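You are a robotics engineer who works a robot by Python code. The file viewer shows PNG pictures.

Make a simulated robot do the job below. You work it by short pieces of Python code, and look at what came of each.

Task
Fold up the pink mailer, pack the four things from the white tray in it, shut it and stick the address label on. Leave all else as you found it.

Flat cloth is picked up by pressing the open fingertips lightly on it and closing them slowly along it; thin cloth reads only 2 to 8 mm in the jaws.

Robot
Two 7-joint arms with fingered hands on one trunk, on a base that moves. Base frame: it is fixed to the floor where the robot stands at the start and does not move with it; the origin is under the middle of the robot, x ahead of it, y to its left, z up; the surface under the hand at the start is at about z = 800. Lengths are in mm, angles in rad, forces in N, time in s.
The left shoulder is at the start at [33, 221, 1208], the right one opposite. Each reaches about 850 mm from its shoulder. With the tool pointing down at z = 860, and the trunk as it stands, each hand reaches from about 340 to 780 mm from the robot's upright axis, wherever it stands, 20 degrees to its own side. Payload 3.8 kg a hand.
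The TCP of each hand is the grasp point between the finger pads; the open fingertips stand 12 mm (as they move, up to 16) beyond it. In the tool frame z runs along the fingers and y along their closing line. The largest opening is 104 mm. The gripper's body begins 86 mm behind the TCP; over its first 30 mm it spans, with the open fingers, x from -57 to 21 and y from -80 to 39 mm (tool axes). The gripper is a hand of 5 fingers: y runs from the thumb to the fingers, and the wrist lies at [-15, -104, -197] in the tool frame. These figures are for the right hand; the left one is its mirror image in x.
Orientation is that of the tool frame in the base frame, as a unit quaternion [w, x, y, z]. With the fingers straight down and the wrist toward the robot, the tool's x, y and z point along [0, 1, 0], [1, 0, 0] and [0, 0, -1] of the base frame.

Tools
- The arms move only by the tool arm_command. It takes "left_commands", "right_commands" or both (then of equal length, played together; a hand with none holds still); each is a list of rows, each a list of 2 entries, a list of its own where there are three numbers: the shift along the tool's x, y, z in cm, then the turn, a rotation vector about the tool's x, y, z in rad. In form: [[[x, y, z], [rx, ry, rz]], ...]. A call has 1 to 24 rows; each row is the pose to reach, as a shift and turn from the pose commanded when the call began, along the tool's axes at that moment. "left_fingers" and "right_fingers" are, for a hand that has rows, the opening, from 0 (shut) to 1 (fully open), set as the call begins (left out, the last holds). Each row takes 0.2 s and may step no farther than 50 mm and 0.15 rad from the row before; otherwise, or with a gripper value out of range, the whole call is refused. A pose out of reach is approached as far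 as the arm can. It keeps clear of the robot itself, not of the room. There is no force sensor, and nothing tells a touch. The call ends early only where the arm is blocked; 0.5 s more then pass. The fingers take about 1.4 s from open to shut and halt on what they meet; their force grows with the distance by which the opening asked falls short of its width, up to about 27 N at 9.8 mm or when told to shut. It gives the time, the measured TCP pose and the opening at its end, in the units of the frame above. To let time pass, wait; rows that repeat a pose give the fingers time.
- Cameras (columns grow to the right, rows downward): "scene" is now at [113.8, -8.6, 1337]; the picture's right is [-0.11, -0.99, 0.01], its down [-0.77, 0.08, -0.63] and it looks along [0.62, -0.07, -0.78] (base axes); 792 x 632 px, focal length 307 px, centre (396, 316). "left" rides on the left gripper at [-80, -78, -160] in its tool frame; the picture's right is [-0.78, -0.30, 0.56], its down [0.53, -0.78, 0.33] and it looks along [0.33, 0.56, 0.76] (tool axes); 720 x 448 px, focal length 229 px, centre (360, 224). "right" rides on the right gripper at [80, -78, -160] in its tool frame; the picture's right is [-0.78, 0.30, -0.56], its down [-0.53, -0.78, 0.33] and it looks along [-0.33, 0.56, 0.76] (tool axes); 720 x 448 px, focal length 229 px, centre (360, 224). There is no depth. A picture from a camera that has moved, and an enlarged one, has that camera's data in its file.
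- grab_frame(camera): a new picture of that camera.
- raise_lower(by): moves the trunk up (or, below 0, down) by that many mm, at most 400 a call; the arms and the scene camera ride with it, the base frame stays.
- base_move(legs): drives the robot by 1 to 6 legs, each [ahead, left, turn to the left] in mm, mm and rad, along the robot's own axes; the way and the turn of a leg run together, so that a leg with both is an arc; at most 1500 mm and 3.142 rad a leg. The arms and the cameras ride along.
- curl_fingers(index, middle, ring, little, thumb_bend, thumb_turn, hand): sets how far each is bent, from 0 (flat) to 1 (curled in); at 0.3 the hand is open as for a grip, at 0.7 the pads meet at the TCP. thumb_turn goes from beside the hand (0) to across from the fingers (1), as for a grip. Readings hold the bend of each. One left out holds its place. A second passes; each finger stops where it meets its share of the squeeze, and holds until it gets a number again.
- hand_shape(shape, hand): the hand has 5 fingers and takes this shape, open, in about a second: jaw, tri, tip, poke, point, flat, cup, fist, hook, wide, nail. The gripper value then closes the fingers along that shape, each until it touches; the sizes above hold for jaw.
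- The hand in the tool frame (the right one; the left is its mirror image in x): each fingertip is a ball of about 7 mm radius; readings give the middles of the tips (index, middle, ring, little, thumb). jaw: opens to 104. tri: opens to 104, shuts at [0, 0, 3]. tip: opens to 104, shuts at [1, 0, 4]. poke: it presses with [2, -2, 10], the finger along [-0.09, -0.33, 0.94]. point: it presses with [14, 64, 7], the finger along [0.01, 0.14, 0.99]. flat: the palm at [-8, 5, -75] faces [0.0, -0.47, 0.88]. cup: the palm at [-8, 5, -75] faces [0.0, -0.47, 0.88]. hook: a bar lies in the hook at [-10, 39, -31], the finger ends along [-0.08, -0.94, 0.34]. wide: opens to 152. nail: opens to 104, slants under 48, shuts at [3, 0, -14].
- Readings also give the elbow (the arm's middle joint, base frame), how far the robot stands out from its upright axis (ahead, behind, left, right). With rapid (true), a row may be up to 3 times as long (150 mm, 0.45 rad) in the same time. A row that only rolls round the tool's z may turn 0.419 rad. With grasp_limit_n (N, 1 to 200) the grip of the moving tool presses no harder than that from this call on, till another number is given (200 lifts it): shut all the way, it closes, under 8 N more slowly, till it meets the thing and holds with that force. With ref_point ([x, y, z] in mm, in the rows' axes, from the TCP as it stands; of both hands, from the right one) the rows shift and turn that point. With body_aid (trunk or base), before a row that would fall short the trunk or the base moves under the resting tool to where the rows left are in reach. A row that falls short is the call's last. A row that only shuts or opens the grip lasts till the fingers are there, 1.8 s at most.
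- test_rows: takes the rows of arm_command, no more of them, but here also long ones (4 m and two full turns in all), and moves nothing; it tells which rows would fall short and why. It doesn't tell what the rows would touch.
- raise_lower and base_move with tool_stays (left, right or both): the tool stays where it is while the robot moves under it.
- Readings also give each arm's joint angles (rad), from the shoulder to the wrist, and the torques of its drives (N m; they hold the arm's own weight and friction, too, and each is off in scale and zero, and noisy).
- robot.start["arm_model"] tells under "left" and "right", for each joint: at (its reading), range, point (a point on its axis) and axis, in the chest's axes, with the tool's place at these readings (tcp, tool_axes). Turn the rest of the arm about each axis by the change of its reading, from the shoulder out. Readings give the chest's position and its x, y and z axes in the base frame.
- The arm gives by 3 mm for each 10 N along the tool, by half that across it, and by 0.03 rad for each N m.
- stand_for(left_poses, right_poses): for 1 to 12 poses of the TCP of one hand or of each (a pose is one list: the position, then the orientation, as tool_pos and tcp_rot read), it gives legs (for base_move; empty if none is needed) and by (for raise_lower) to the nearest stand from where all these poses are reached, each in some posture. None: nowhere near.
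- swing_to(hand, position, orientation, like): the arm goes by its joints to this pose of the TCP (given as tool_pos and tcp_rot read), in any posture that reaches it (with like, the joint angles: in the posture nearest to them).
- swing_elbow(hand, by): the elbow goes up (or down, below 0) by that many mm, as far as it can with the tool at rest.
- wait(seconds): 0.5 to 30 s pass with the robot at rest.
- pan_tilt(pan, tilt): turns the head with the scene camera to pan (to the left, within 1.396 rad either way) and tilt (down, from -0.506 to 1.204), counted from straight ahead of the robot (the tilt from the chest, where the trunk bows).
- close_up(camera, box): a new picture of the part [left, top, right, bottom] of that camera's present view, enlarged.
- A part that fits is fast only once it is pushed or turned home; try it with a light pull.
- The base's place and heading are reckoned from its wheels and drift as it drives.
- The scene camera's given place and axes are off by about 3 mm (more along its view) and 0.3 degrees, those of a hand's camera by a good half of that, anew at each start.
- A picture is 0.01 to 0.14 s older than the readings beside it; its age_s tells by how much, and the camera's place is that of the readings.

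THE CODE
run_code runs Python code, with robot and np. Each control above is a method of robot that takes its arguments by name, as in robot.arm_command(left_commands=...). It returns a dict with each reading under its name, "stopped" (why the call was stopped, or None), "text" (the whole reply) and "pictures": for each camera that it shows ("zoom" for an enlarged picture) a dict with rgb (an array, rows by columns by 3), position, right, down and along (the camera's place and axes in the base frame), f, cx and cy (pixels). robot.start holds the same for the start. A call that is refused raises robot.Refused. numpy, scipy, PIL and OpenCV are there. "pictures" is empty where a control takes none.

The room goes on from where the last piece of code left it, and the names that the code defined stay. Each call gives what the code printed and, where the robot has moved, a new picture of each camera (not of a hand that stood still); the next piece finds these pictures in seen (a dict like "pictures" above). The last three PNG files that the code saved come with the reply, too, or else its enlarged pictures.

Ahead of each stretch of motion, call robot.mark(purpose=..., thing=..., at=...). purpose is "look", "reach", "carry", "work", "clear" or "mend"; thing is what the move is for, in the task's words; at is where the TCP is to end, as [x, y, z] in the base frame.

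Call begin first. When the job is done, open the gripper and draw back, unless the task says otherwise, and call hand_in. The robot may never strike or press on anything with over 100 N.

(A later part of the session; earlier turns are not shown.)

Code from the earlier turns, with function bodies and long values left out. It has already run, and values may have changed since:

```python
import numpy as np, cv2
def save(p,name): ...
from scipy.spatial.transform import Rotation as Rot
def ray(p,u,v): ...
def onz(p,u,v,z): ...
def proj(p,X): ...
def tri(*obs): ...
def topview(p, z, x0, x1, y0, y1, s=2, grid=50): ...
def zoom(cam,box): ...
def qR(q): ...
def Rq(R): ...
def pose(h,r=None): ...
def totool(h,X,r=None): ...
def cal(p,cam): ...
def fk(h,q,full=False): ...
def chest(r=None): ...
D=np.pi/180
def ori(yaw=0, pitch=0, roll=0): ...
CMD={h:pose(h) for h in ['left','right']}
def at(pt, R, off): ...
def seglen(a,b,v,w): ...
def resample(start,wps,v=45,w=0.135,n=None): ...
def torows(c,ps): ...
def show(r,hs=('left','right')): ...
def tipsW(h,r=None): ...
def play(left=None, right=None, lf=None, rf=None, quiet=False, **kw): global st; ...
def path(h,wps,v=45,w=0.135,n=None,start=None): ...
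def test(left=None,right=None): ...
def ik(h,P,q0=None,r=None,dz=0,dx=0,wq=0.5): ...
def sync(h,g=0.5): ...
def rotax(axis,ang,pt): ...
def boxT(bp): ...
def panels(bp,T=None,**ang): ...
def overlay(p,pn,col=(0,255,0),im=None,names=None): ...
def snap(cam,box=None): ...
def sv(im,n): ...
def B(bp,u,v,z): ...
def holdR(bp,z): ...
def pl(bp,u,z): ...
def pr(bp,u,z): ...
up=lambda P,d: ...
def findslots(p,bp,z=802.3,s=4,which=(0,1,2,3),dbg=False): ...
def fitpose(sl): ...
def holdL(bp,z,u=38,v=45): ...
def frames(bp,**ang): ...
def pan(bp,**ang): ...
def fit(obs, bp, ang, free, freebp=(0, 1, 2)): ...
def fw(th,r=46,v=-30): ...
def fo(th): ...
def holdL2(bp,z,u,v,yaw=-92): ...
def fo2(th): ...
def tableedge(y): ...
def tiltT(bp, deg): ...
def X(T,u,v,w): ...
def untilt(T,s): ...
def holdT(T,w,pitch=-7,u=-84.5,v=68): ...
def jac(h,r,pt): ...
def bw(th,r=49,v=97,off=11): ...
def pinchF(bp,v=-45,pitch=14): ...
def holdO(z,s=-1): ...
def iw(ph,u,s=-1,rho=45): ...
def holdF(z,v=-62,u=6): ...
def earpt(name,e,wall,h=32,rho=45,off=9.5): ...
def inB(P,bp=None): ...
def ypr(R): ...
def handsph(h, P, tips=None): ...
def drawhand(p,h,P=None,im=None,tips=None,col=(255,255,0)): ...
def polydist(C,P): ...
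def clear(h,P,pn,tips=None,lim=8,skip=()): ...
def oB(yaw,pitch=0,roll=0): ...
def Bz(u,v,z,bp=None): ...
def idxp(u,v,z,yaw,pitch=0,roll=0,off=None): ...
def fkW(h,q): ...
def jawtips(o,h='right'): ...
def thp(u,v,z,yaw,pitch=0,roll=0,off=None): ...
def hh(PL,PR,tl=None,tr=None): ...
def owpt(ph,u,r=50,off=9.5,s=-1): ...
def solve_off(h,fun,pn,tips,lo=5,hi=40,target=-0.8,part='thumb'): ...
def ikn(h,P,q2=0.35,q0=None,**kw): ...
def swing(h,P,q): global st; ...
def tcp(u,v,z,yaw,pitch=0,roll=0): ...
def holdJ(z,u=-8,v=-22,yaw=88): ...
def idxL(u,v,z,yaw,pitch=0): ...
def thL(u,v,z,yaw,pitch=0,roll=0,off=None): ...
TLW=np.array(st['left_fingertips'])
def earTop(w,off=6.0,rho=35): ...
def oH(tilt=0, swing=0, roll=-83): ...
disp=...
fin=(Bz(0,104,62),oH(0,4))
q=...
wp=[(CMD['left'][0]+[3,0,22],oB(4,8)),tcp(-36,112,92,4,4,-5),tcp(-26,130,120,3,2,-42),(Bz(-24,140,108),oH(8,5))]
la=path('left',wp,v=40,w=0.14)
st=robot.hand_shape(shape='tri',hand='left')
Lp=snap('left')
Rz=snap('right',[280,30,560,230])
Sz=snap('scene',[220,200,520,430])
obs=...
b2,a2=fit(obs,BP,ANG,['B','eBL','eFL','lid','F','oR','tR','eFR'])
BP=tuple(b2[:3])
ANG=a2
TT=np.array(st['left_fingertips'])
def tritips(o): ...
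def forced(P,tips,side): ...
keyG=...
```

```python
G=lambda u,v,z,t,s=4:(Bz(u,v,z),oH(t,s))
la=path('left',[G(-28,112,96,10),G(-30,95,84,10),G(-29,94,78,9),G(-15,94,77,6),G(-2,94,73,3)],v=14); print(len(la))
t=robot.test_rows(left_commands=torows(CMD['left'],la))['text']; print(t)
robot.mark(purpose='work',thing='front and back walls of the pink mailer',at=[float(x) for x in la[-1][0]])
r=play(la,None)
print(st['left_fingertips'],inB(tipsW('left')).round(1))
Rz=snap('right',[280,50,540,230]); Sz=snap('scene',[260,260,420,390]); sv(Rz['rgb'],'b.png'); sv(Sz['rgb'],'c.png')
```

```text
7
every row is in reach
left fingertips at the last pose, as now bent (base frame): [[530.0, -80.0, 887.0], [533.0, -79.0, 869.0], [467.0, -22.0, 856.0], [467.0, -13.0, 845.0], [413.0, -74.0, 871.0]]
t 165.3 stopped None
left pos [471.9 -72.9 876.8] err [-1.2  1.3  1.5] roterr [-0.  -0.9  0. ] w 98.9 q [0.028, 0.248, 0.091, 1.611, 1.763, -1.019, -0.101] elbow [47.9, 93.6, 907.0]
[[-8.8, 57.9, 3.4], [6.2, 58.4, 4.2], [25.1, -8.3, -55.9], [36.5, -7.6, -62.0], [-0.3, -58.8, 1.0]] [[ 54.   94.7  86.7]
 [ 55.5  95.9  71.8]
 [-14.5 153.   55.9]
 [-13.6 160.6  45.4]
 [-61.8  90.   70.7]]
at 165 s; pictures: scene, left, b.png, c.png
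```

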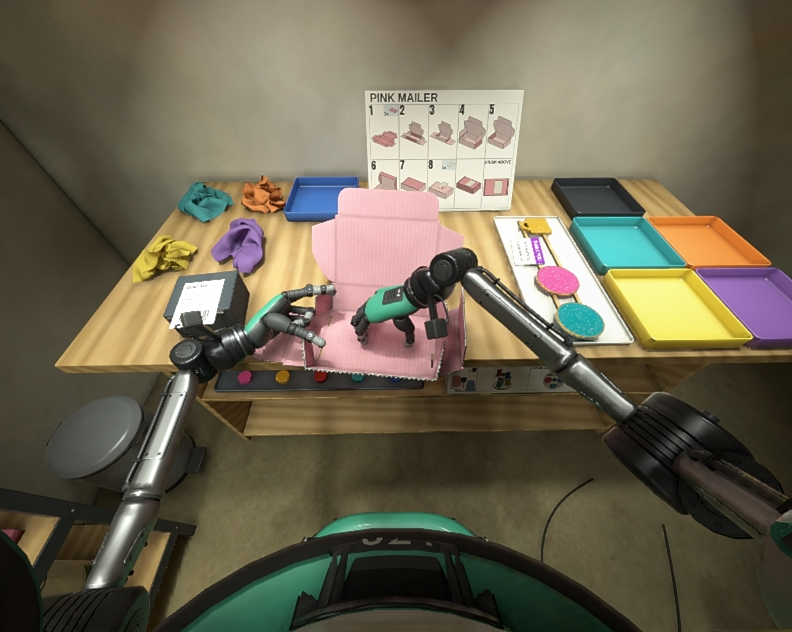

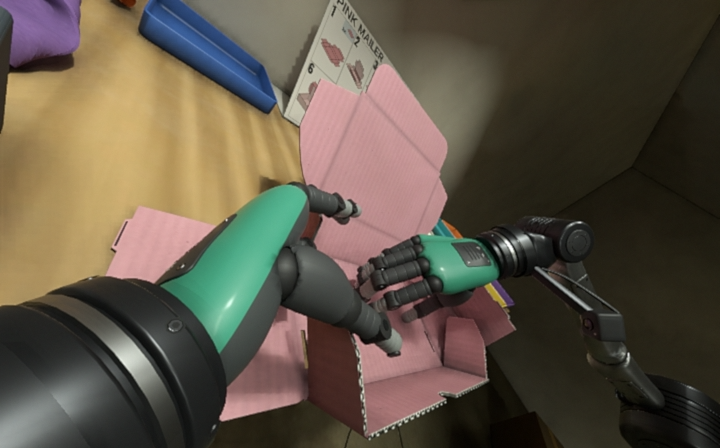

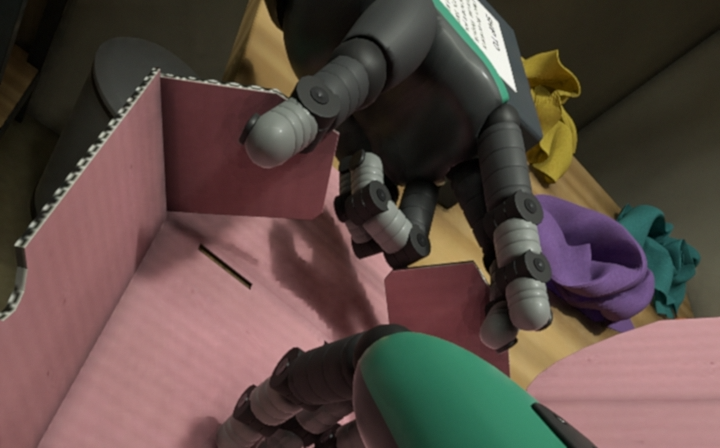

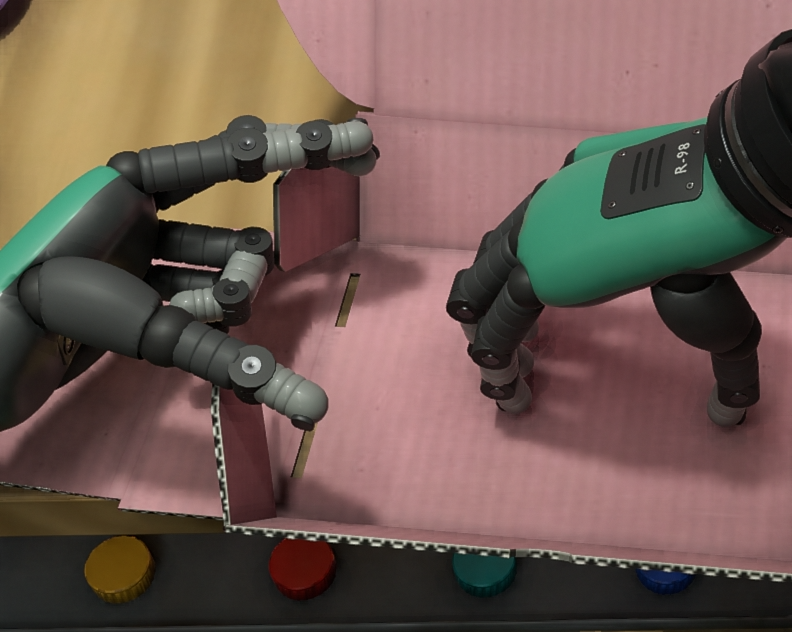

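```python
Lp=snap('left'); S2=snap('scene',[220,200,520,430])
obs=[(Rz,153,68,'F',-130.5,112.5),(Sz,226,526,'F',-130.5,112.5),(Lp,368,438,'F',-130.5,112.5),(Rz,339,133,'eFL',-113,179),(Rz,322,213,'eFL',-77,179),
     (Rz,475,262,'eBL',113,179),(Rz,392,270,'eBL',77.5,179),(Sz,276,179,'eBL',113,179),(Sz,277,268,'eBL',77.5,179),(Sz,373,110,'lid',131,104.5)]
b2,a2=fit(obs,BP,ANG,['B','eBL','eFL','F'],freebp=())
sv(drawhand(Rz,'left',im=overlay(Rz,pan(BP,**a2))),'a.png'); sv(drawhand(Sz,'left',im=overlay(Sz,pan(BP,**a2))),'b.png')
print(clear('left',pose('left'),pan(BP,**a2)))
print(inB(tri((Rz,320,95),(Sz,251,366))[0]),inB(tri((Rz,270,140),(Sz,308,402))[0]))
sv(snap('right',[340,60,430,130])['rgb'],'c.png')
```

```text
bp [ 466.3 -167.9   -5.4  802.3    0.     0. ] {'B': 56.4, 'eBL': 76.5, 'eFL': 73.2, 'F': 57.6} res [4.5 1.2 3.4 1.6 1.3 1.5 1.9 2.4 0.3 0.9]
{'eFL': ('thumb', -2.6), 'eBL': ('middle', -3.3)}
[[-57.87481294 107.63180241  84.5995619 ]] [[-63.69363746  87.80073735  72.8329524 ]]
at 165 s; pictures: a.png, b.png, c.png
```

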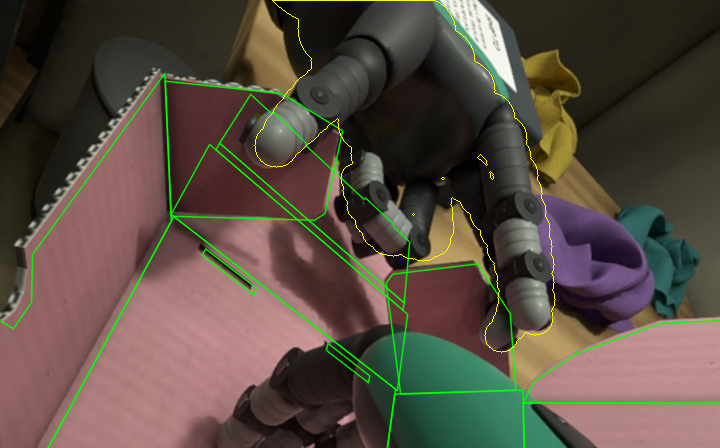

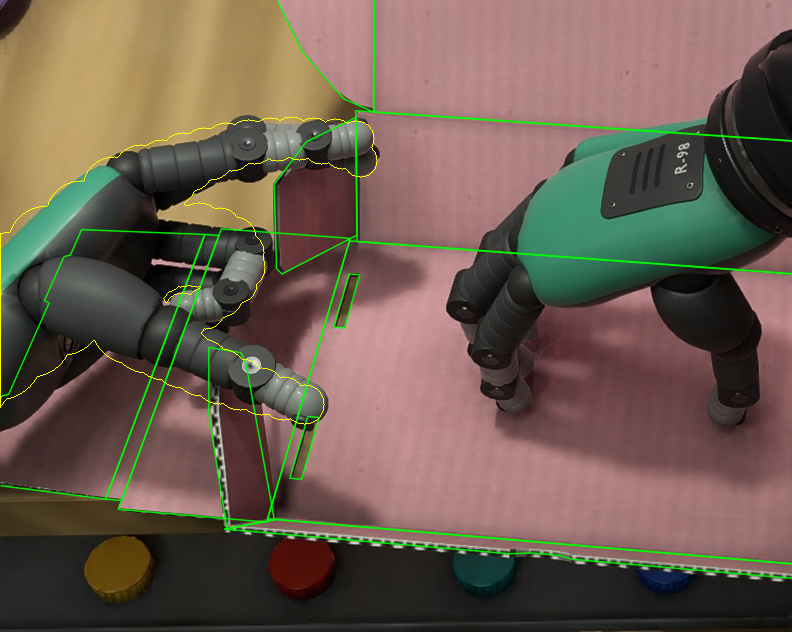

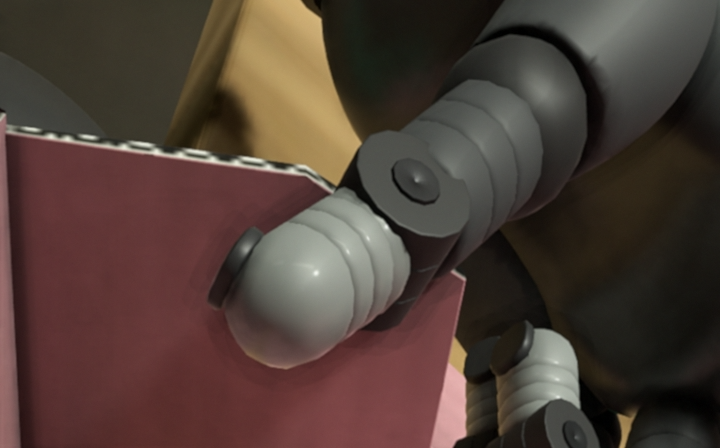

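```python
ANG=a2
def Gt(u,v,z,t,s=4,tp=None): return at(Bz(u,v,z-1.0),oH(t,s),(TT if tp is None else tp)[4])
wp=[Gt(-63,93,78,7),Gt(-76,103,78,11),Gt(-89,103,73,12),Gt(-86,103,67,12),Gt(-77,103,66.8,12.5),Gt(-67,103,66,13),Gt(-53,103,62,14),Gt(-44,103,58,14.5),Gt(-44,103,58,11)]
for P in wp: print(inB(P[0]+TT[[4,1]]@P[1].T).round(0).tolist(),clear('left',P,disp,TT,lim=25),clear('left',P,{k:v for k,v in pan(BP,**ANG).items() if k in('eBL','lid','dL','B')},TT))
la=path('left',wp,v=12); print(len(la))
robot.mark(purpose='work',thing='front wall of the pink mailer',at=[float(x) for x in la[-1][0]])
r=play(la,None)
print(st['left_fingertips'],inB(tipsW('left')).round(1))
Rz=snap('right',[280,50,540,230]); Sz=snap('scene',[260,260,420,390]); sv(Rz['rgb'],'b.png'); sv(Sz['rgb'],'c.png')
```

```text
[[-63.0, 93.0, 77.0], [56.0, 99.0, 81.0]] {} {'eBL': ('middle', 6.9)}
[[-76.0, 103.0, 77.0], [42.0, 109.0, 89.0]] {} {}
[[-89.0, 103.0, 72.0], [29.0, 109.0, 86.0]] {} {}
[[-86.0, 103.0, 66.0], [32.0, 109.0, 80.0]] {} {'eBL': ('middle', 4.4)}
[[-77.0, 103.0, 66.0], [41.0, 109.0, 81.0]] {} {'eBL': ('middle', 5.1)}
[[-67.0, 103.0, 65.0], [51.0, 109.0, 81.0]] {'label': ('wrist', 24.8)} {'eBL': ('middle', 6.4)}
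[[-53.0, 103.0, 61.0], [64.0, 109.0, 79.0]] {'label': ('wrist', 15.7)} {'eBL': ('middle', 5.5)}
[[-44.0, 103.0, 57.0], [73.0, 109.0, 76.0]] {'label': ('wrist', 10.8)} {'eBL': ('middle', 5.3)}
[[-44.0, 103.0, 57.0], [74.0, 109.0, 69.0]] {'label': ('wrist', 10.5)} {'eBL': ('middle', -0.6)}
9
t 167.6 stopped None
left pos [490.7 -61.1 870. ] err [ 0.8  0.5 -0.3] roterr [-0.  -0.1  0.3] w 99.0 q [0.103, 0.209, 0.127, 1.473, 1.834, -1.084, -0.307] elbow [68.2, 83.0, 908.3]
[[-8.8, 57.9, 3.4], [9.1, 59.0, 4.1], [25.3, -7.3, -55.4], [36.5, -7.6, -62.0], [-1.9, -59.4, 1.4]] [[ 69.7 108.3  87.1]
 [ 74.1 110.1  69.8]
 [  6.4 166.3  48.2]
 [  7.5 174.3  38.1]
 [-44.  102.7  57.9]]
at 168 s; pictures: scene, left, b.png, c.png
```

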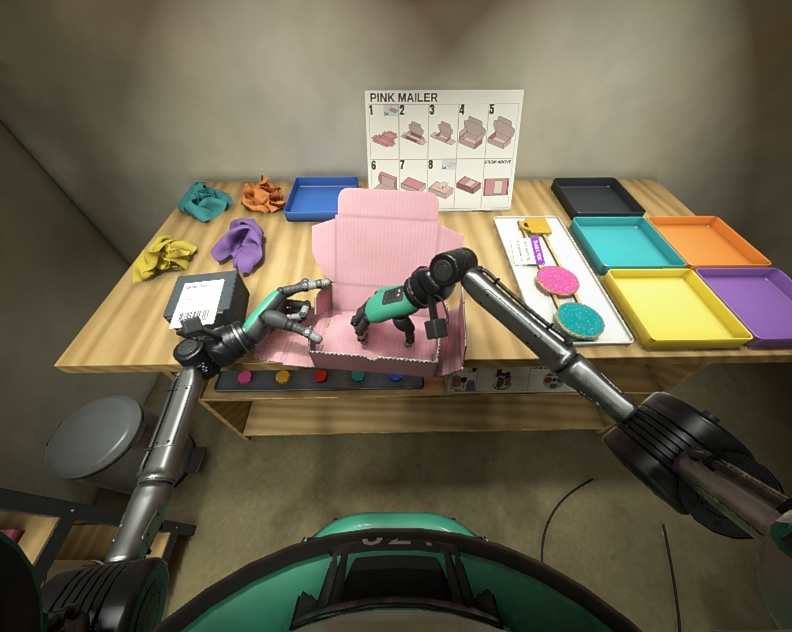

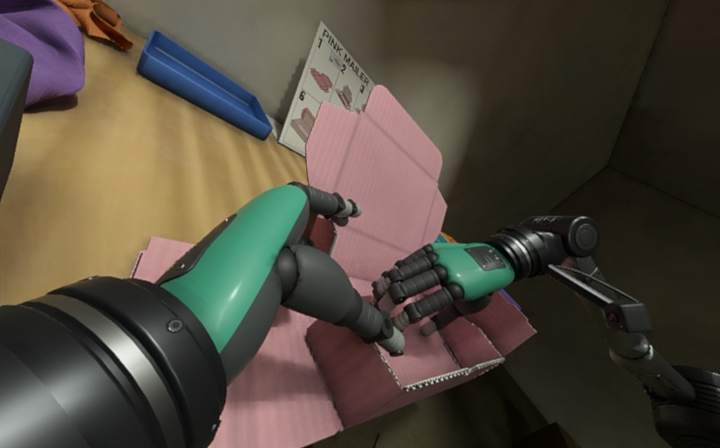

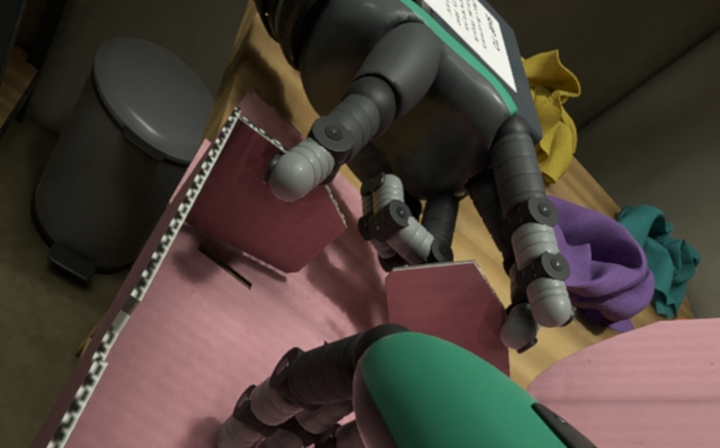

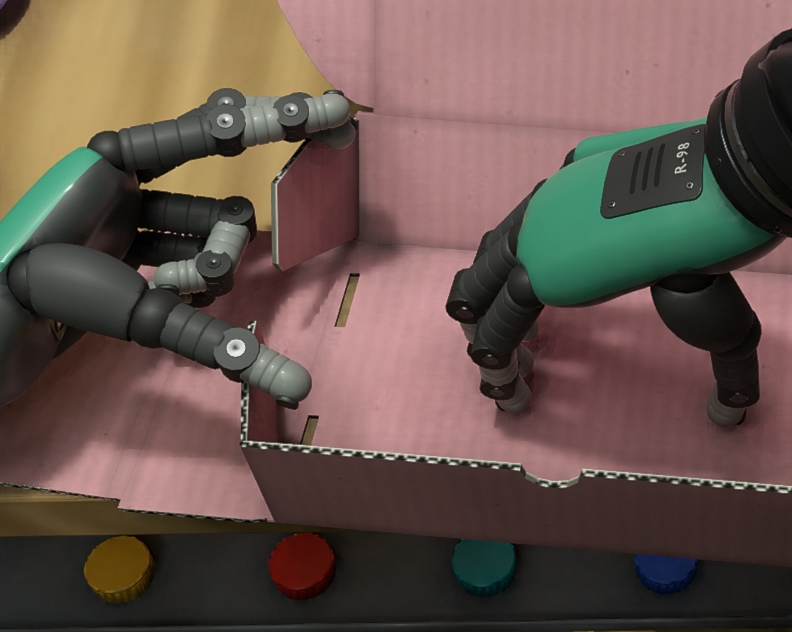

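```python
rows=[]
for fr,zf,ut,sw in ((0.29,66,-42.3,3),(0.58,62.5,-40.5,2),(0.87,57,-38.7,1.5),(1,53,-38,1),(1,52,-38,1)):
    o=1-0.49*fr; tp=tritips(o); span=tp[1,1]-tp[4,1]
    t=np.degrees(np.arcsin((zf-57+10.5)/span)); P=Gt(ut,102,58,t,sw,tp); rows.append(P)
    print(round(t,1),inB(P[0]+tp[[4,1]]@P[1].T).round(0).tolist(),clear('left',P,disp,tp,lim=30))
print(np.round(torows(CMD['left'],rows),2).tolist())
```

```text
10.8 [[-42.0, 102.0, 57.0], [62.0, 105.0, 66.0]] {'label': ('wrist', 13.3)}
10.4 [[-41.0, 102.0, 57.0], [49.0, 103.0, 63.0]] {'label': ('wrist', 15.3)}
8.1 [[-39.0, 102.0, 57.0], [36.0, 102.0, 57.0]] {'label': ('wrist', 17.6)}
5.5 [[-38.0, 102.0, 57.0], [30.0, 102.0, 53.0]] {'label': ('wrist', 17.9)}
4.7 [[-38.0, 102.0, 57.0], [30.0, 102.0, 52.0]] {'label': ('wrist', 17.9)}
[[[0.02, -0.58, 0.19], [0.02, -0.0, -0.0]], [[0.08, -1.14, 0.26], [0.04, -0.01, -0.01]], [[0.24, -1.71, 0.28], [0.05, -0.01, -0.04]], [[0.39, -1.98, 0.32], [0.06, -0.01, -0.09]], [[0.44, -1.99, 0.32], [0.06, -0.01, -0.1]]]
at 168 s; pictures: none, as the robot has not moved
```

```python
robot.mark(purpose='work',thing='back wall of the pink mailer',at=[float(x) for x in rows[-1][0]])
r=play(rows,None,lf=0.51)
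print(st['left_fingertips'],inB(tipsW('left')).round(1))
Rz=snap('right',[280,50,540,230]); Sz=snap('scene',[260,260,420,390]); sv(Rz['rgb'],'b.png'); sv(Sz['rgb'],'c.png')
```

```text
t 169.1 stopped None
left pos [470.7 -63.7 864. ] err [-0.6  0.1  2.1] roterr [ 0.1 -0.9  0.2] w 41.1 q [0.066, 0.264, 0.096, 1.515, 1.82, -1.096, -0.197] elbow [58.4, 98.6, 910.9]
[[-8.0, 21.2, 3.3], [6.2, 37.0, 3.5], [25.3, -7.5, -59.3], [36.1, -8.2, -64.3], [-2.6, -11.7, -1.0]] [[ 15.1 100.3  71.3]
 [ 32.1 102.3  58.7]
 [-12.4 166.1  43.4]
 [-12.3 172.4  33.3]
 [-17.3 104.6  63.3]]
at 169 s; pictures: scene, left, b.png, c.png
```

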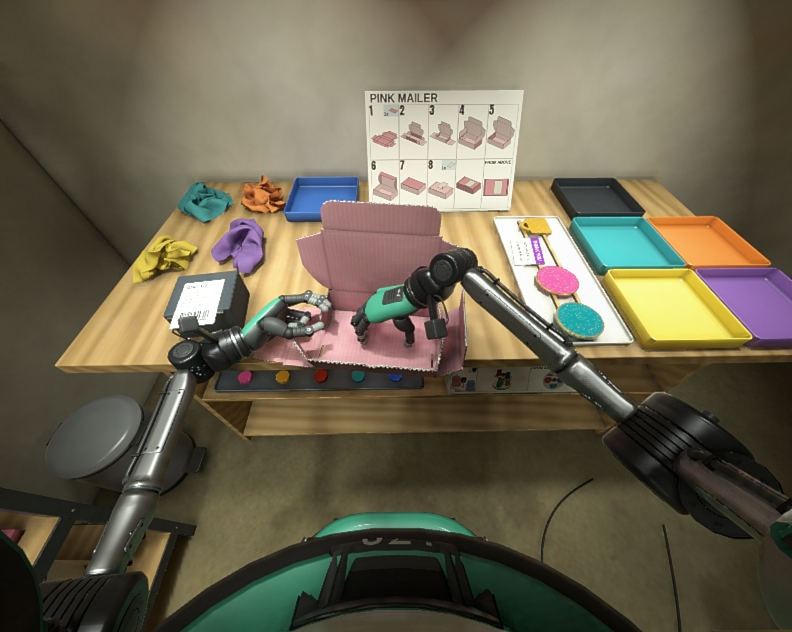

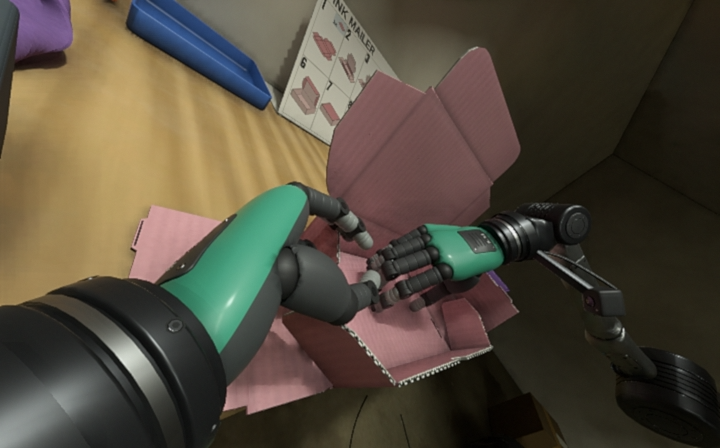

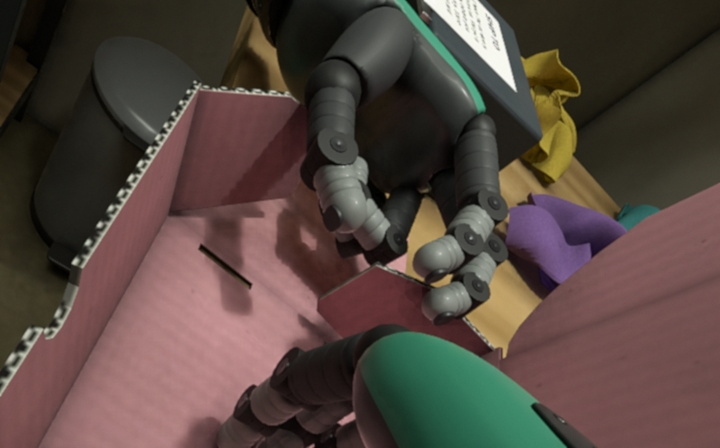

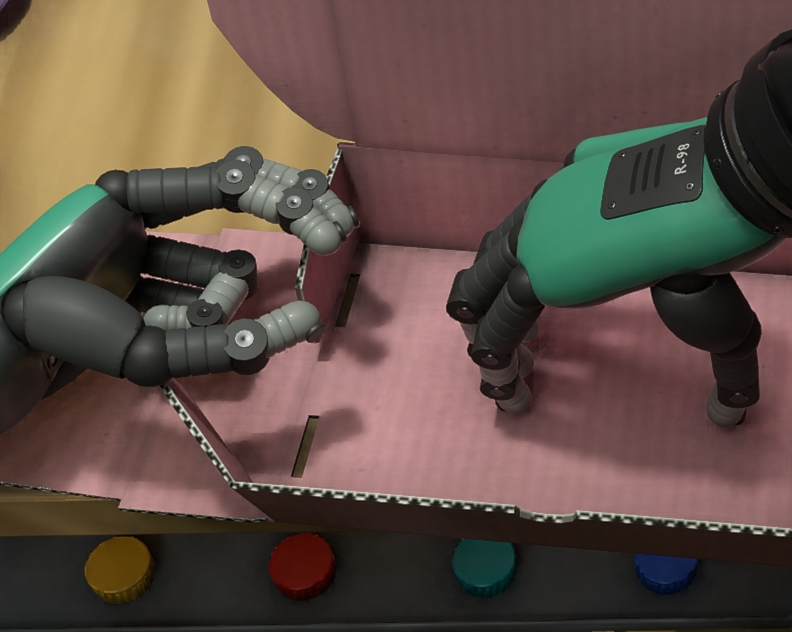

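```python
def about(P,pt,dtilt=0,dswing=0,d=(0,0,0)):
    ax=Bz(0,1,0)-Bz(0,0,0); M=Rot.from_euler('z',dswing*D).as_matrix()@Rot.from_rotvec(-ax*dtilt*D).as_matrix()
    return (pt+M@(P[0]-pt)+np.array(d),M@P[1])
PIV=Bz(35,119,61); P0=CMD['left']
P1=about(P0,PIV,-13,6)
print(inB(P1[0]+np.array(st['left_fingertips'])@P1[1].T).round(0),clear('left',P1,disp,lim=40))
robot.mark(purpose='mend',thing='front wall of the pink mailer (ear slid out under the thumb)',at=[float(x) for x in P1[0]])
r=play(path('left',[P1],n=3),None)
st=robot.curl_fingers(hand='left',thumb_bend=0.08)
print(st['left_bend'],st['left_fingertips'],inB(tipsW('left')).round(1))
Rz=snap('right',[280,50,540,230]); Sz=snap('scene',[260,260,420,390]); sv(Rz['rgb'],'b.png'); sv(Sz['rgb'],'c.png')
```

```text
[[ 20.  99.  73.]
 [ 33. 102.  57.]
 [-20. 160.  52.]
 [-23. 166.  42.]
 [-14.  99.  73.]] {'label': ('wrist', 34.7)}
t 170.3 stopped None
left pos [472.9 -68.1 872.8] err [-0.5 -0.   1.9] roterr [ 0.  -1.3  0.2] w 51.9 q [-0.016, 0.321, 0.052, 1.698, 1.656, -0.929, 0.194] elbow [33.9, 112.0, 913.1]
[0.5, 0.5, 0.96, 0.97, 0.08, 1.0] [[-8.0, 33.2, 4.1], [7.2, 33.1, 3.9], [25.3, -7.2, -56.5], [37.0, -7.7, -62.9], [5.9, -73.9, -4.8]] [[ 31.4  99.3  74.3]
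 [ 29.2 101.2  59.4]
 [-19.5 157.7  54. ]
 [-22.2 165.3  43.4]
 [-76.9  96.3  74.8]]
at 171 s; pictures: scene, left, b.png, c.png
```

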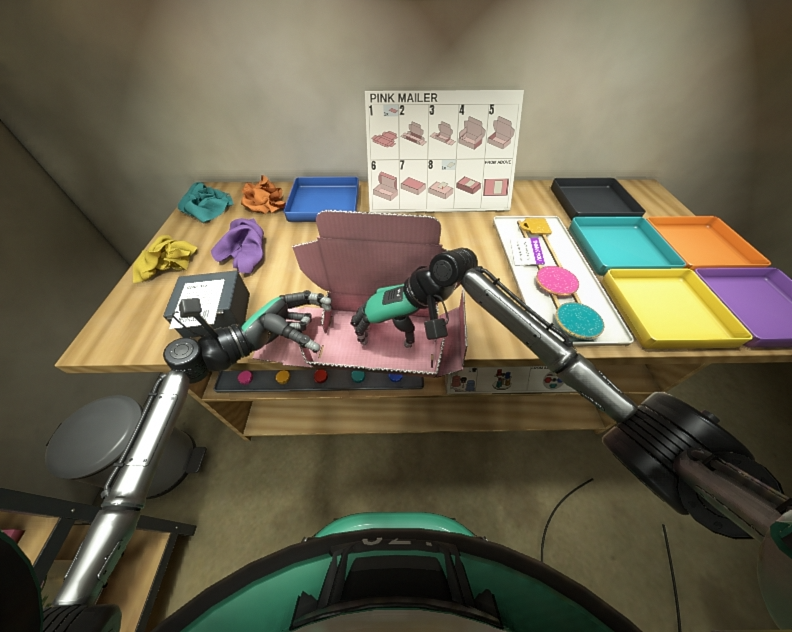

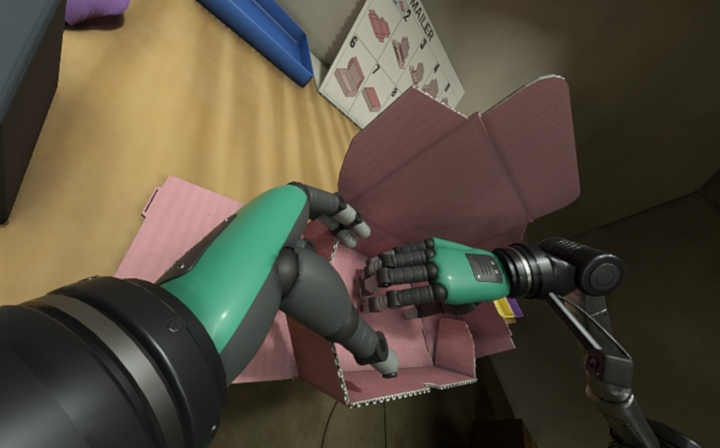

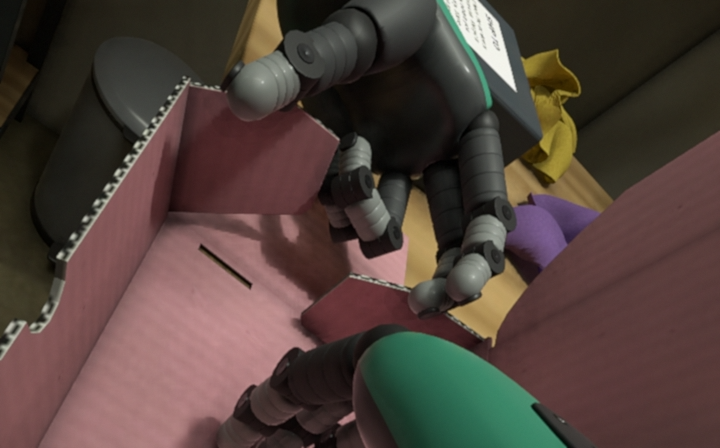

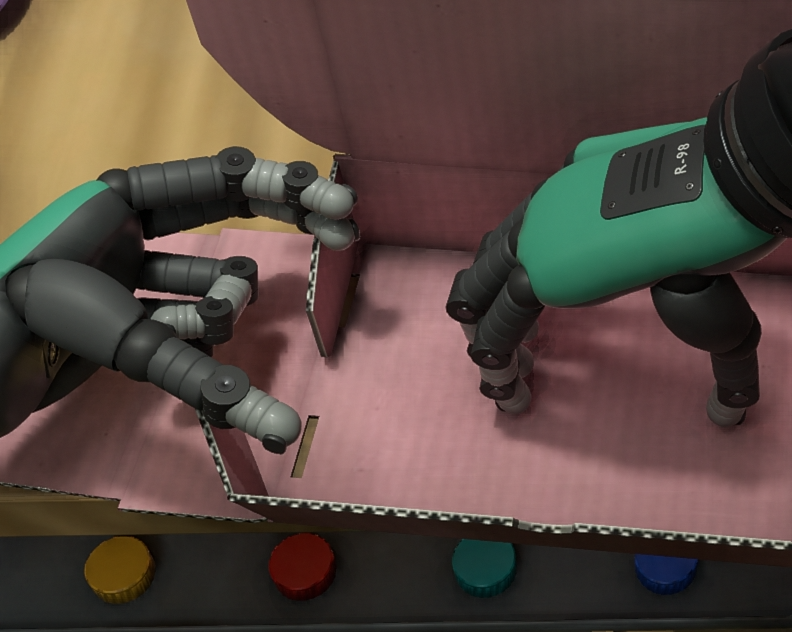

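```python
PIV=Bz(31,114,61); P1=about(CMD['left'],PIV,7.3,0)
print(inB(P1[0]+np.array(st['left_fingertips'])@P1[1].T).round(0),clear('left',P1,disp,lim=40))
robot.mark(purpose='work',thing='front wall of the pink mailer',at=[float(x) for x in P1[0]])
r=play(path('left',[P1],n=2),None)
print(inB(tipsW('left')).round(1))
st=robot.curl_fingers(hand='left',thumb_bend=0.45)
print(st['left_bend'],st['left_fingertips'],inB(tipsW('left')).round(1))
Rz=snap('right',[280,50,540,230]); Sz=snap('scene',[260,260,420,390]); sv(Rz['rgb'],'b.png'); sv(Sz['rgb'],'c.png')
```

```text
[[ 31.  99.  71.]
 [ 30. 101.  56.]
 [-18. 158.  46.]
 [-19. 165.  35.]
 [-77.  97.  60.]] {'label': ('wrist', 34.4)}
t 172.2 stopped None
left pos [470.4 -67.4 867.9] err [-2.3  0.6  1.3] roterr [ 0.2 -1.   0.4] w 93.6 q [-0.017, 0.26, 0.086, 1.648, 1.735, -0.953, -0.017] elbow [34.5, 97.6, 911.2]
[[ 28.2  99.8  73.1]
 [ 27.4 101.9  56.5]
 [-20.1 158.1  46.8]
 [-21.6 165.6  35.9]
 [-80.2  96.1  60.8]]
[0.5, 0.5, 0.96, 0.97, 0.16, 1.0] [[-8.0, 33.2, 4.1], [8.7, 32.8, 4.1], [25.3, -7.2, -56.5], [37.0, -7.7, -62.9], [4.0, -69.6, -2.7]] [[ 28.1  99.6  73. ]
 [ 27.4 101.4  56.4]
 [-20.3 157.8  46.8]
 [-21.8 165.3  35.9]
 [-75.   94.4  62.1]]
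at 173 s; pictures: scene, left, b.png, c.png
```

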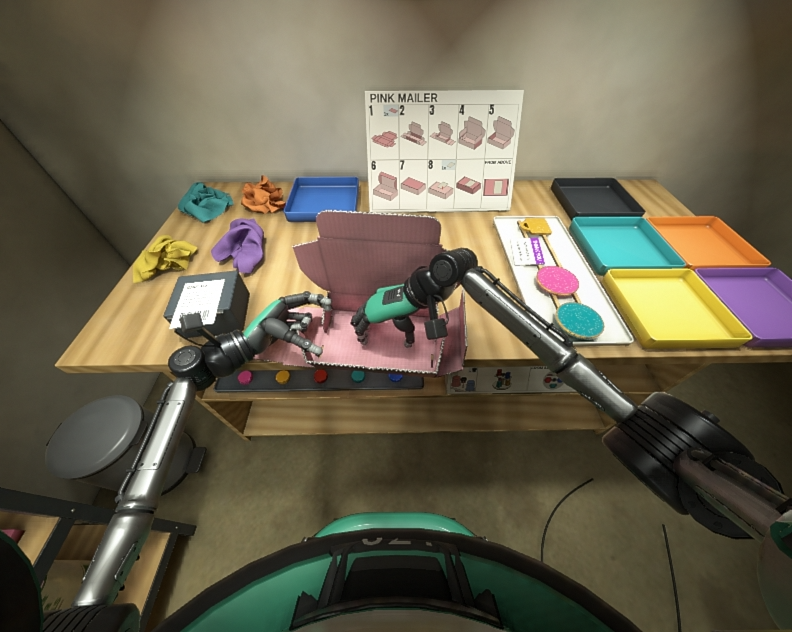

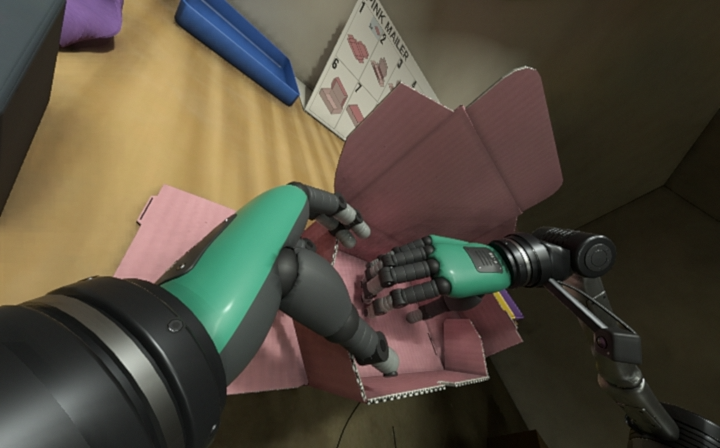

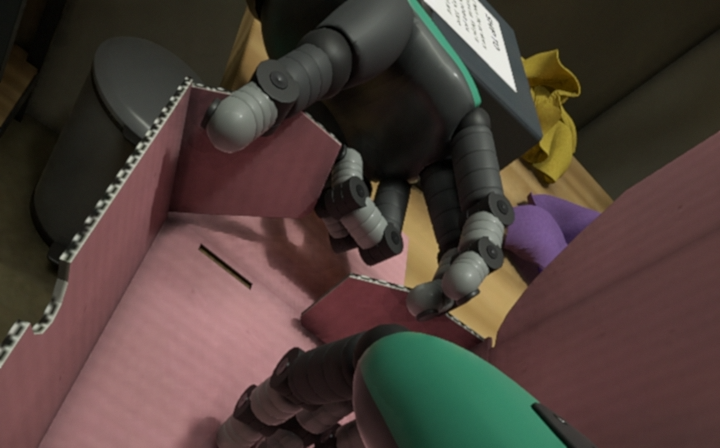

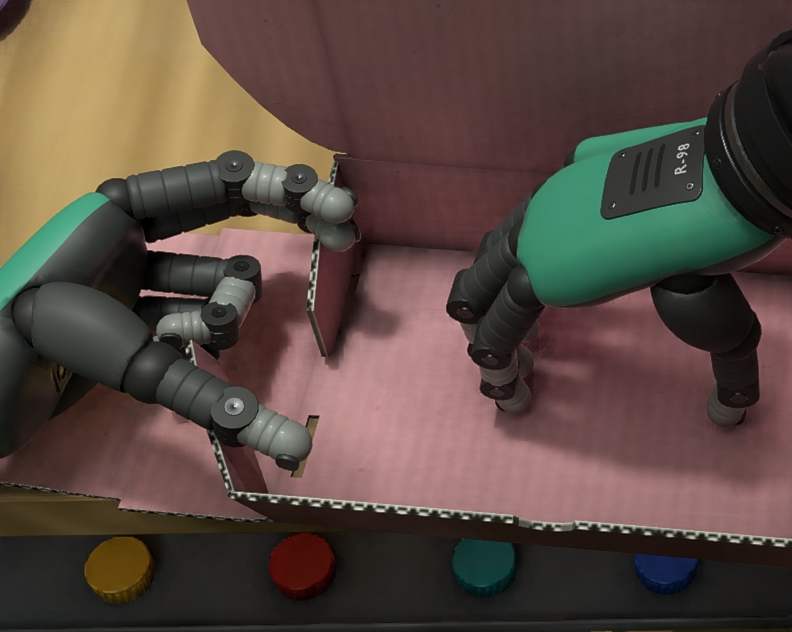

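```python
a=snap('right',[360,80,450,160]); b=snap('scene',[280,310,330,350]); sv(a['rgb'],'a.png'); sv(b['rgb'],'b.png')
obs=[(Rz,188,78,'F',-130.5,112.5),(Sz,231,494,'F',-130.5,112.5),(Rz,341,145,'eFL',-113,179),(Rz,305,113,'eFL',-125.5,154),(Rz,302,216,'eFL',-73.5,175),(Sz,192,343,'eFL',-113,179),
     (Rz,354,275,'eBL',113,179),(Rz,302,313,'eBL',77.5,179),(Sz,309,311,'eBL',113,179),(Sz,325,355,'eBL',77.5,179),(Sz,335,155,'eBL',128,112.5)]
b2,a2=fit(obs,BP,dict(ANG,F=66,B=90),['B','eBL','eFL','F'],freebp=())
print(inB(pan(BP,**a2)['eFL']).round(0),clear('left',pose('left'),pan(BP,**a2)))
```

```text
bp [ 466.3 -167.9   -5.4  802.3    0.     0. ] {'B': 92.6, 'eBL': 91.5, 'eFL': 61.3, 'F': 69.1} res [3.9 0.8 2.3 2.  3.  1.5 1.2 3.1 0.5 1.4 2.2]
[[-72. 113.   2.]
 [-21. 142.  22.]
 [-19. 144.  26.]
 [-31. 144.  60.]
 [-56. 132.  64.]
 [-91. 112.  53.]] {'eFL': ('thumb', -4.0), 'eBL': ('middle', -4.0)}
at 174 s; pictures: a.png, b.png
```

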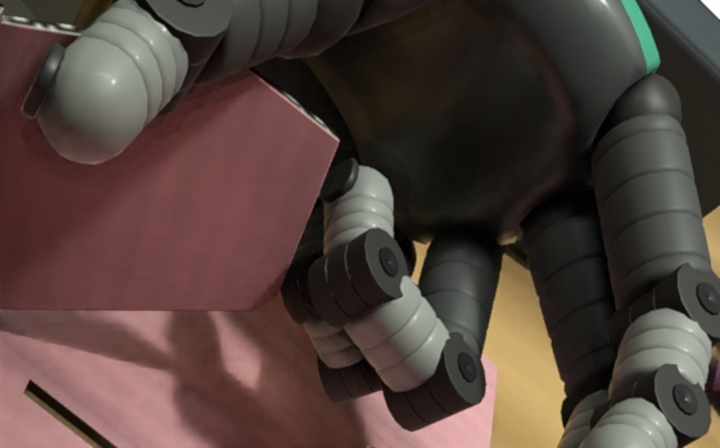

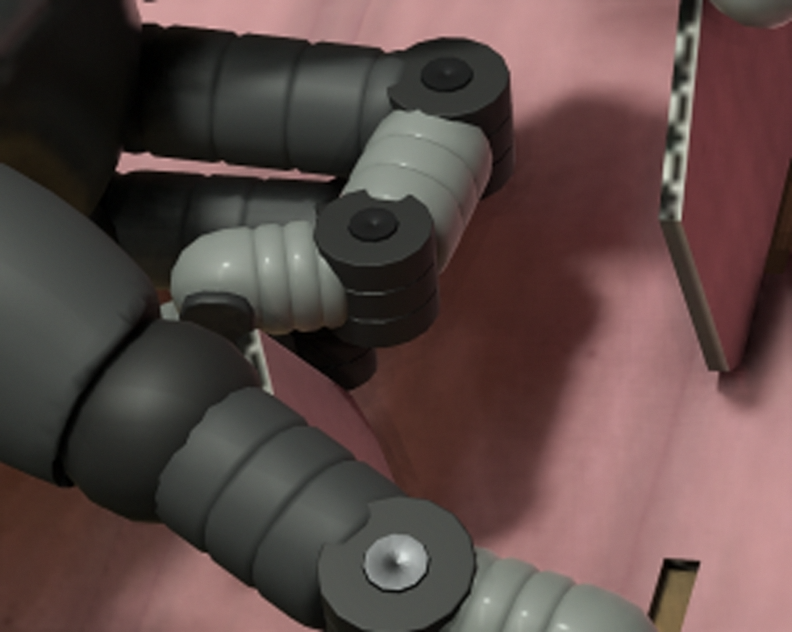

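```python
PIV=Bz(29,112,61); P1=about(CMD['left'],PIV,0,11,d=Bz(2,0,0)-Bz(0,0,0))
print(inB(P1[0]+np.array(st['left_fingertips'])@P1[1].T).round(0),clear('left',P1,disp,lim=40),hh(P1,pose('right')))
robot.mark(purpose='mend',thing='front left ear of the pink mailer',at=[float(x) for x in P1[0]])
st=robot.curl_fingers(hand='left',thumb_bend=0.09)
r=play(path('left',[P1],n=4),None)
print(st['left_bend'],st['left_fingertips'],inB(tipsW('left')).round(1))
Rz=snap('right',[280,50,540,230]); Sz=snap('scene',[260,260,420,390]); sv(Rz['rgb'],'b.png'); sv(Sz['rgb'],'c.png')
```

```text
[[ 35. 100.  71.]
 [ 34. 101.  55.]
 [-24. 148.  46.]
 [-27. 155.  35.]
 [-65.  76.  62.]] {} ('middleT', 'middle', 47.7)
t 175.7 stopped None
left pos [475.2 -73.7 870.1] err [-1.8  0.6  3.5] roterr [ 0.1 -1.2  0.1] w 90.3 q [-0.119, 0.204, 0.068, 1.766, 1.662, -0.733, 0.019] elbow [6.3, 80.3, 906.5]
[0.5, 0.5, 0.95, 0.97, 0.12, 1.0] [[-8.0, 33.2, 4.1], [8.7, 32.8, 4.1], [25.3, -7.2, -56.5], [37.0, -7.7, -62.9], [5.9, -71.2, -4.3]] [[ 33.1 100.2  75.4]
 [ 32.2 101.8  58.8]
 [-25.  148.5  48.7]
 [-27.8 155.6  37.8]
 [-69.2  77.3  62.3]]
at 176 s; pictures: scene, left, b.png, c.png
```

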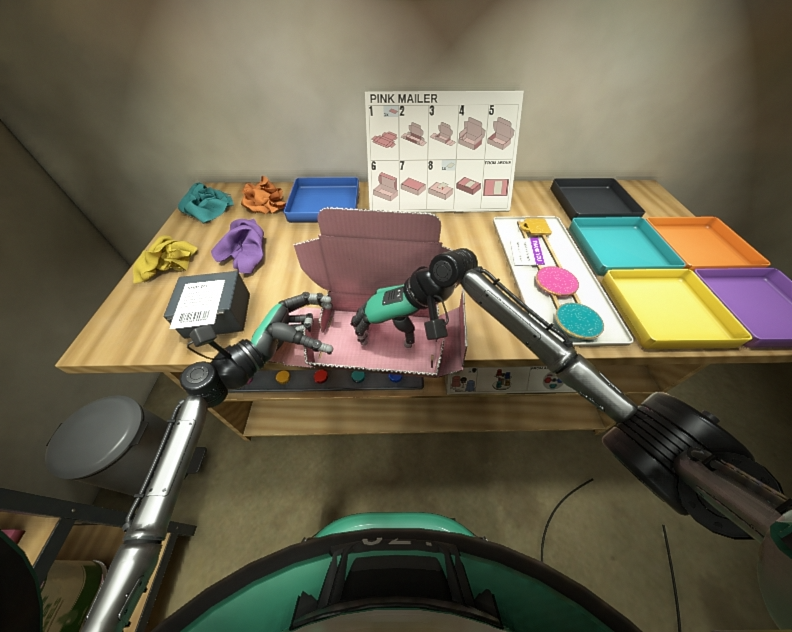

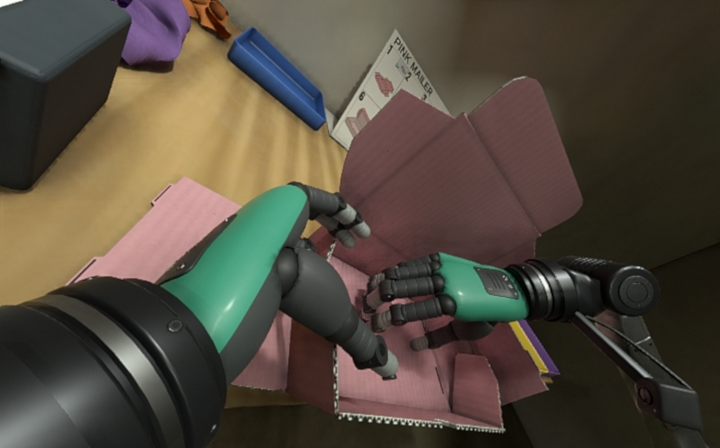

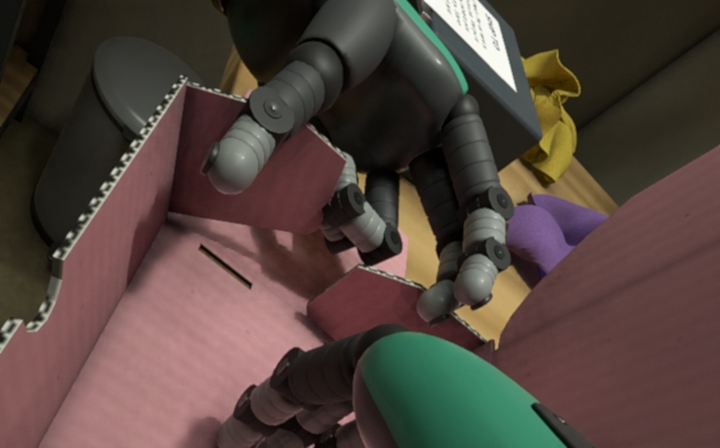

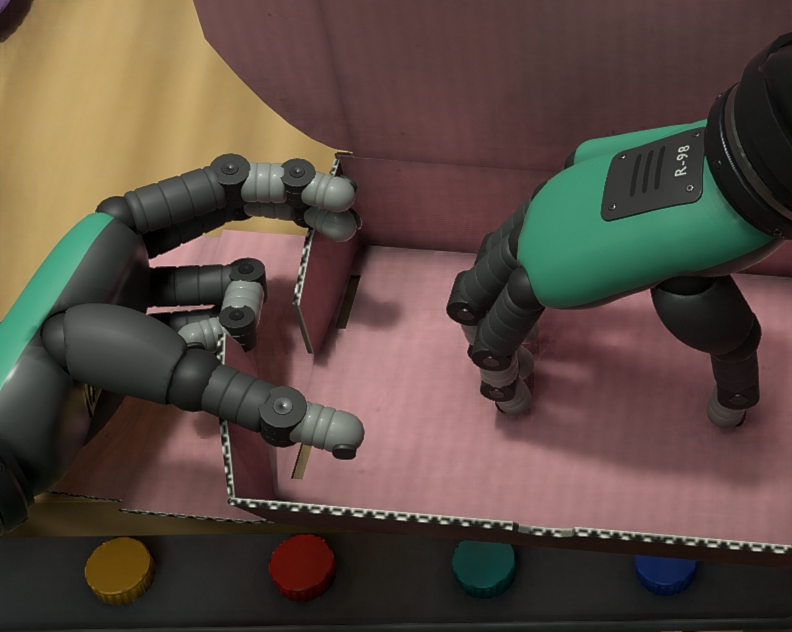

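```python
PIV=Bz(33,115,61); P0=CMD['left']
Pa=about(P0,PIV,-6,0); Pb=about(P0,PIV,-6,-15,d=Bz(0,1,0)-Bz(0,0,0)); Pc=about(P0,PIV,-0.7,-15,d=Bz(0,1,0)-Bz(0,0,0))
for P in (Pa,Pb,Pc): print(inB(P[0]+np.array(st['left_fingertips'])@P[1].T).round(0).tolist(),clear('left',P,disp,lim=40))
cl=clear('left',Pc,disp,lim=40)
if all(v[1]>12 for v in cl.values()):
    robot.mark(purpose='mend',thing='front wall of the pink mailer',at=[float(x) for x in Pc[0]])
    r=play(path('left',[Pa],n=1)+path('left',[Pb],start=Pa,n=3)+path('left',[Pc],start=Pb,n=1),None)
    print(inB(tipsW('left')).round(1)); sv(snap('scene',[260,260,420,390])['rgb'],'a.png')
    st=robot.curl_fingers(hand='left',thumb_bend=0.45)
    print(st['left_bend'],st['left_fingertips'],inB(tipsW('left')).round(1))
    Rz=snap('right',[280,50,540,230]); Sz=snap('scene',[260,260,420,390]); sv(Rz['rgb'],'b.png'); sv(Sz['rgb'],'c.png')
```

```text
[[36.0, 100.0, 71.0], [33.0, 101.0, 55.0], [-25.0, 148.0, 52.0], [-29.0, 155.0, 41.0], [-67.0, 77.0, 71.0]] {}
[[32.0, 100.0, 71.0], [30.0, 103.0, 55.0], [-14.0, 163.0, 52.0], [-16.0, 171.0, 41.0], [-73.0, 105.0, 71.0]] {'label': ('wrist', 21.6)}
[[31.0, 101.0, 71.0], [30.0, 103.0, 55.0], [-13.0, 163.0, 46.0], [-14.0, 170.0, 35.0], [-74.0, 105.0, 61.0]] {'label': ('wrist', 20.5)}
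t 177.2 stopped None
left pos [472.1 -65.1 869.3] err [-1.5 -0.9  2.3] roterr [ 0.1 -0.4  0.1] w 90.1 q [0.037, 0.33, 0.045, 1.592, 1.789, -1.002, -0.01] elbow [51.6, 116.2, 915.6]
[[ 29.7  99.7  73.7]
 [ 28.8 101.6  57.1]
 [-14.6 161.5  48.6]
 [-15.8 169.1  37.7]
 [-74.3 103.7  65.3]]
[0.5, 0.48, 0.95, 0.97, 0.37, 1.0] [[-8.0, 33.2, 4.1], [8.5, 36.1, 5.3], [25.3, -7.2, -56.5], [37.0, -7.7, -62.9], [4.1, -58.3, 0.3]] [[ 29.5  99.4  73.9]
 [ 32.  100.3  57.3]
 [-14.6 161.3  48.6]
 [-15.7 168.9  37.7]
 [-62.3  99.9  64.1]]
at 178 s; pictures: scene, left, a.png, b.png, c.png
```

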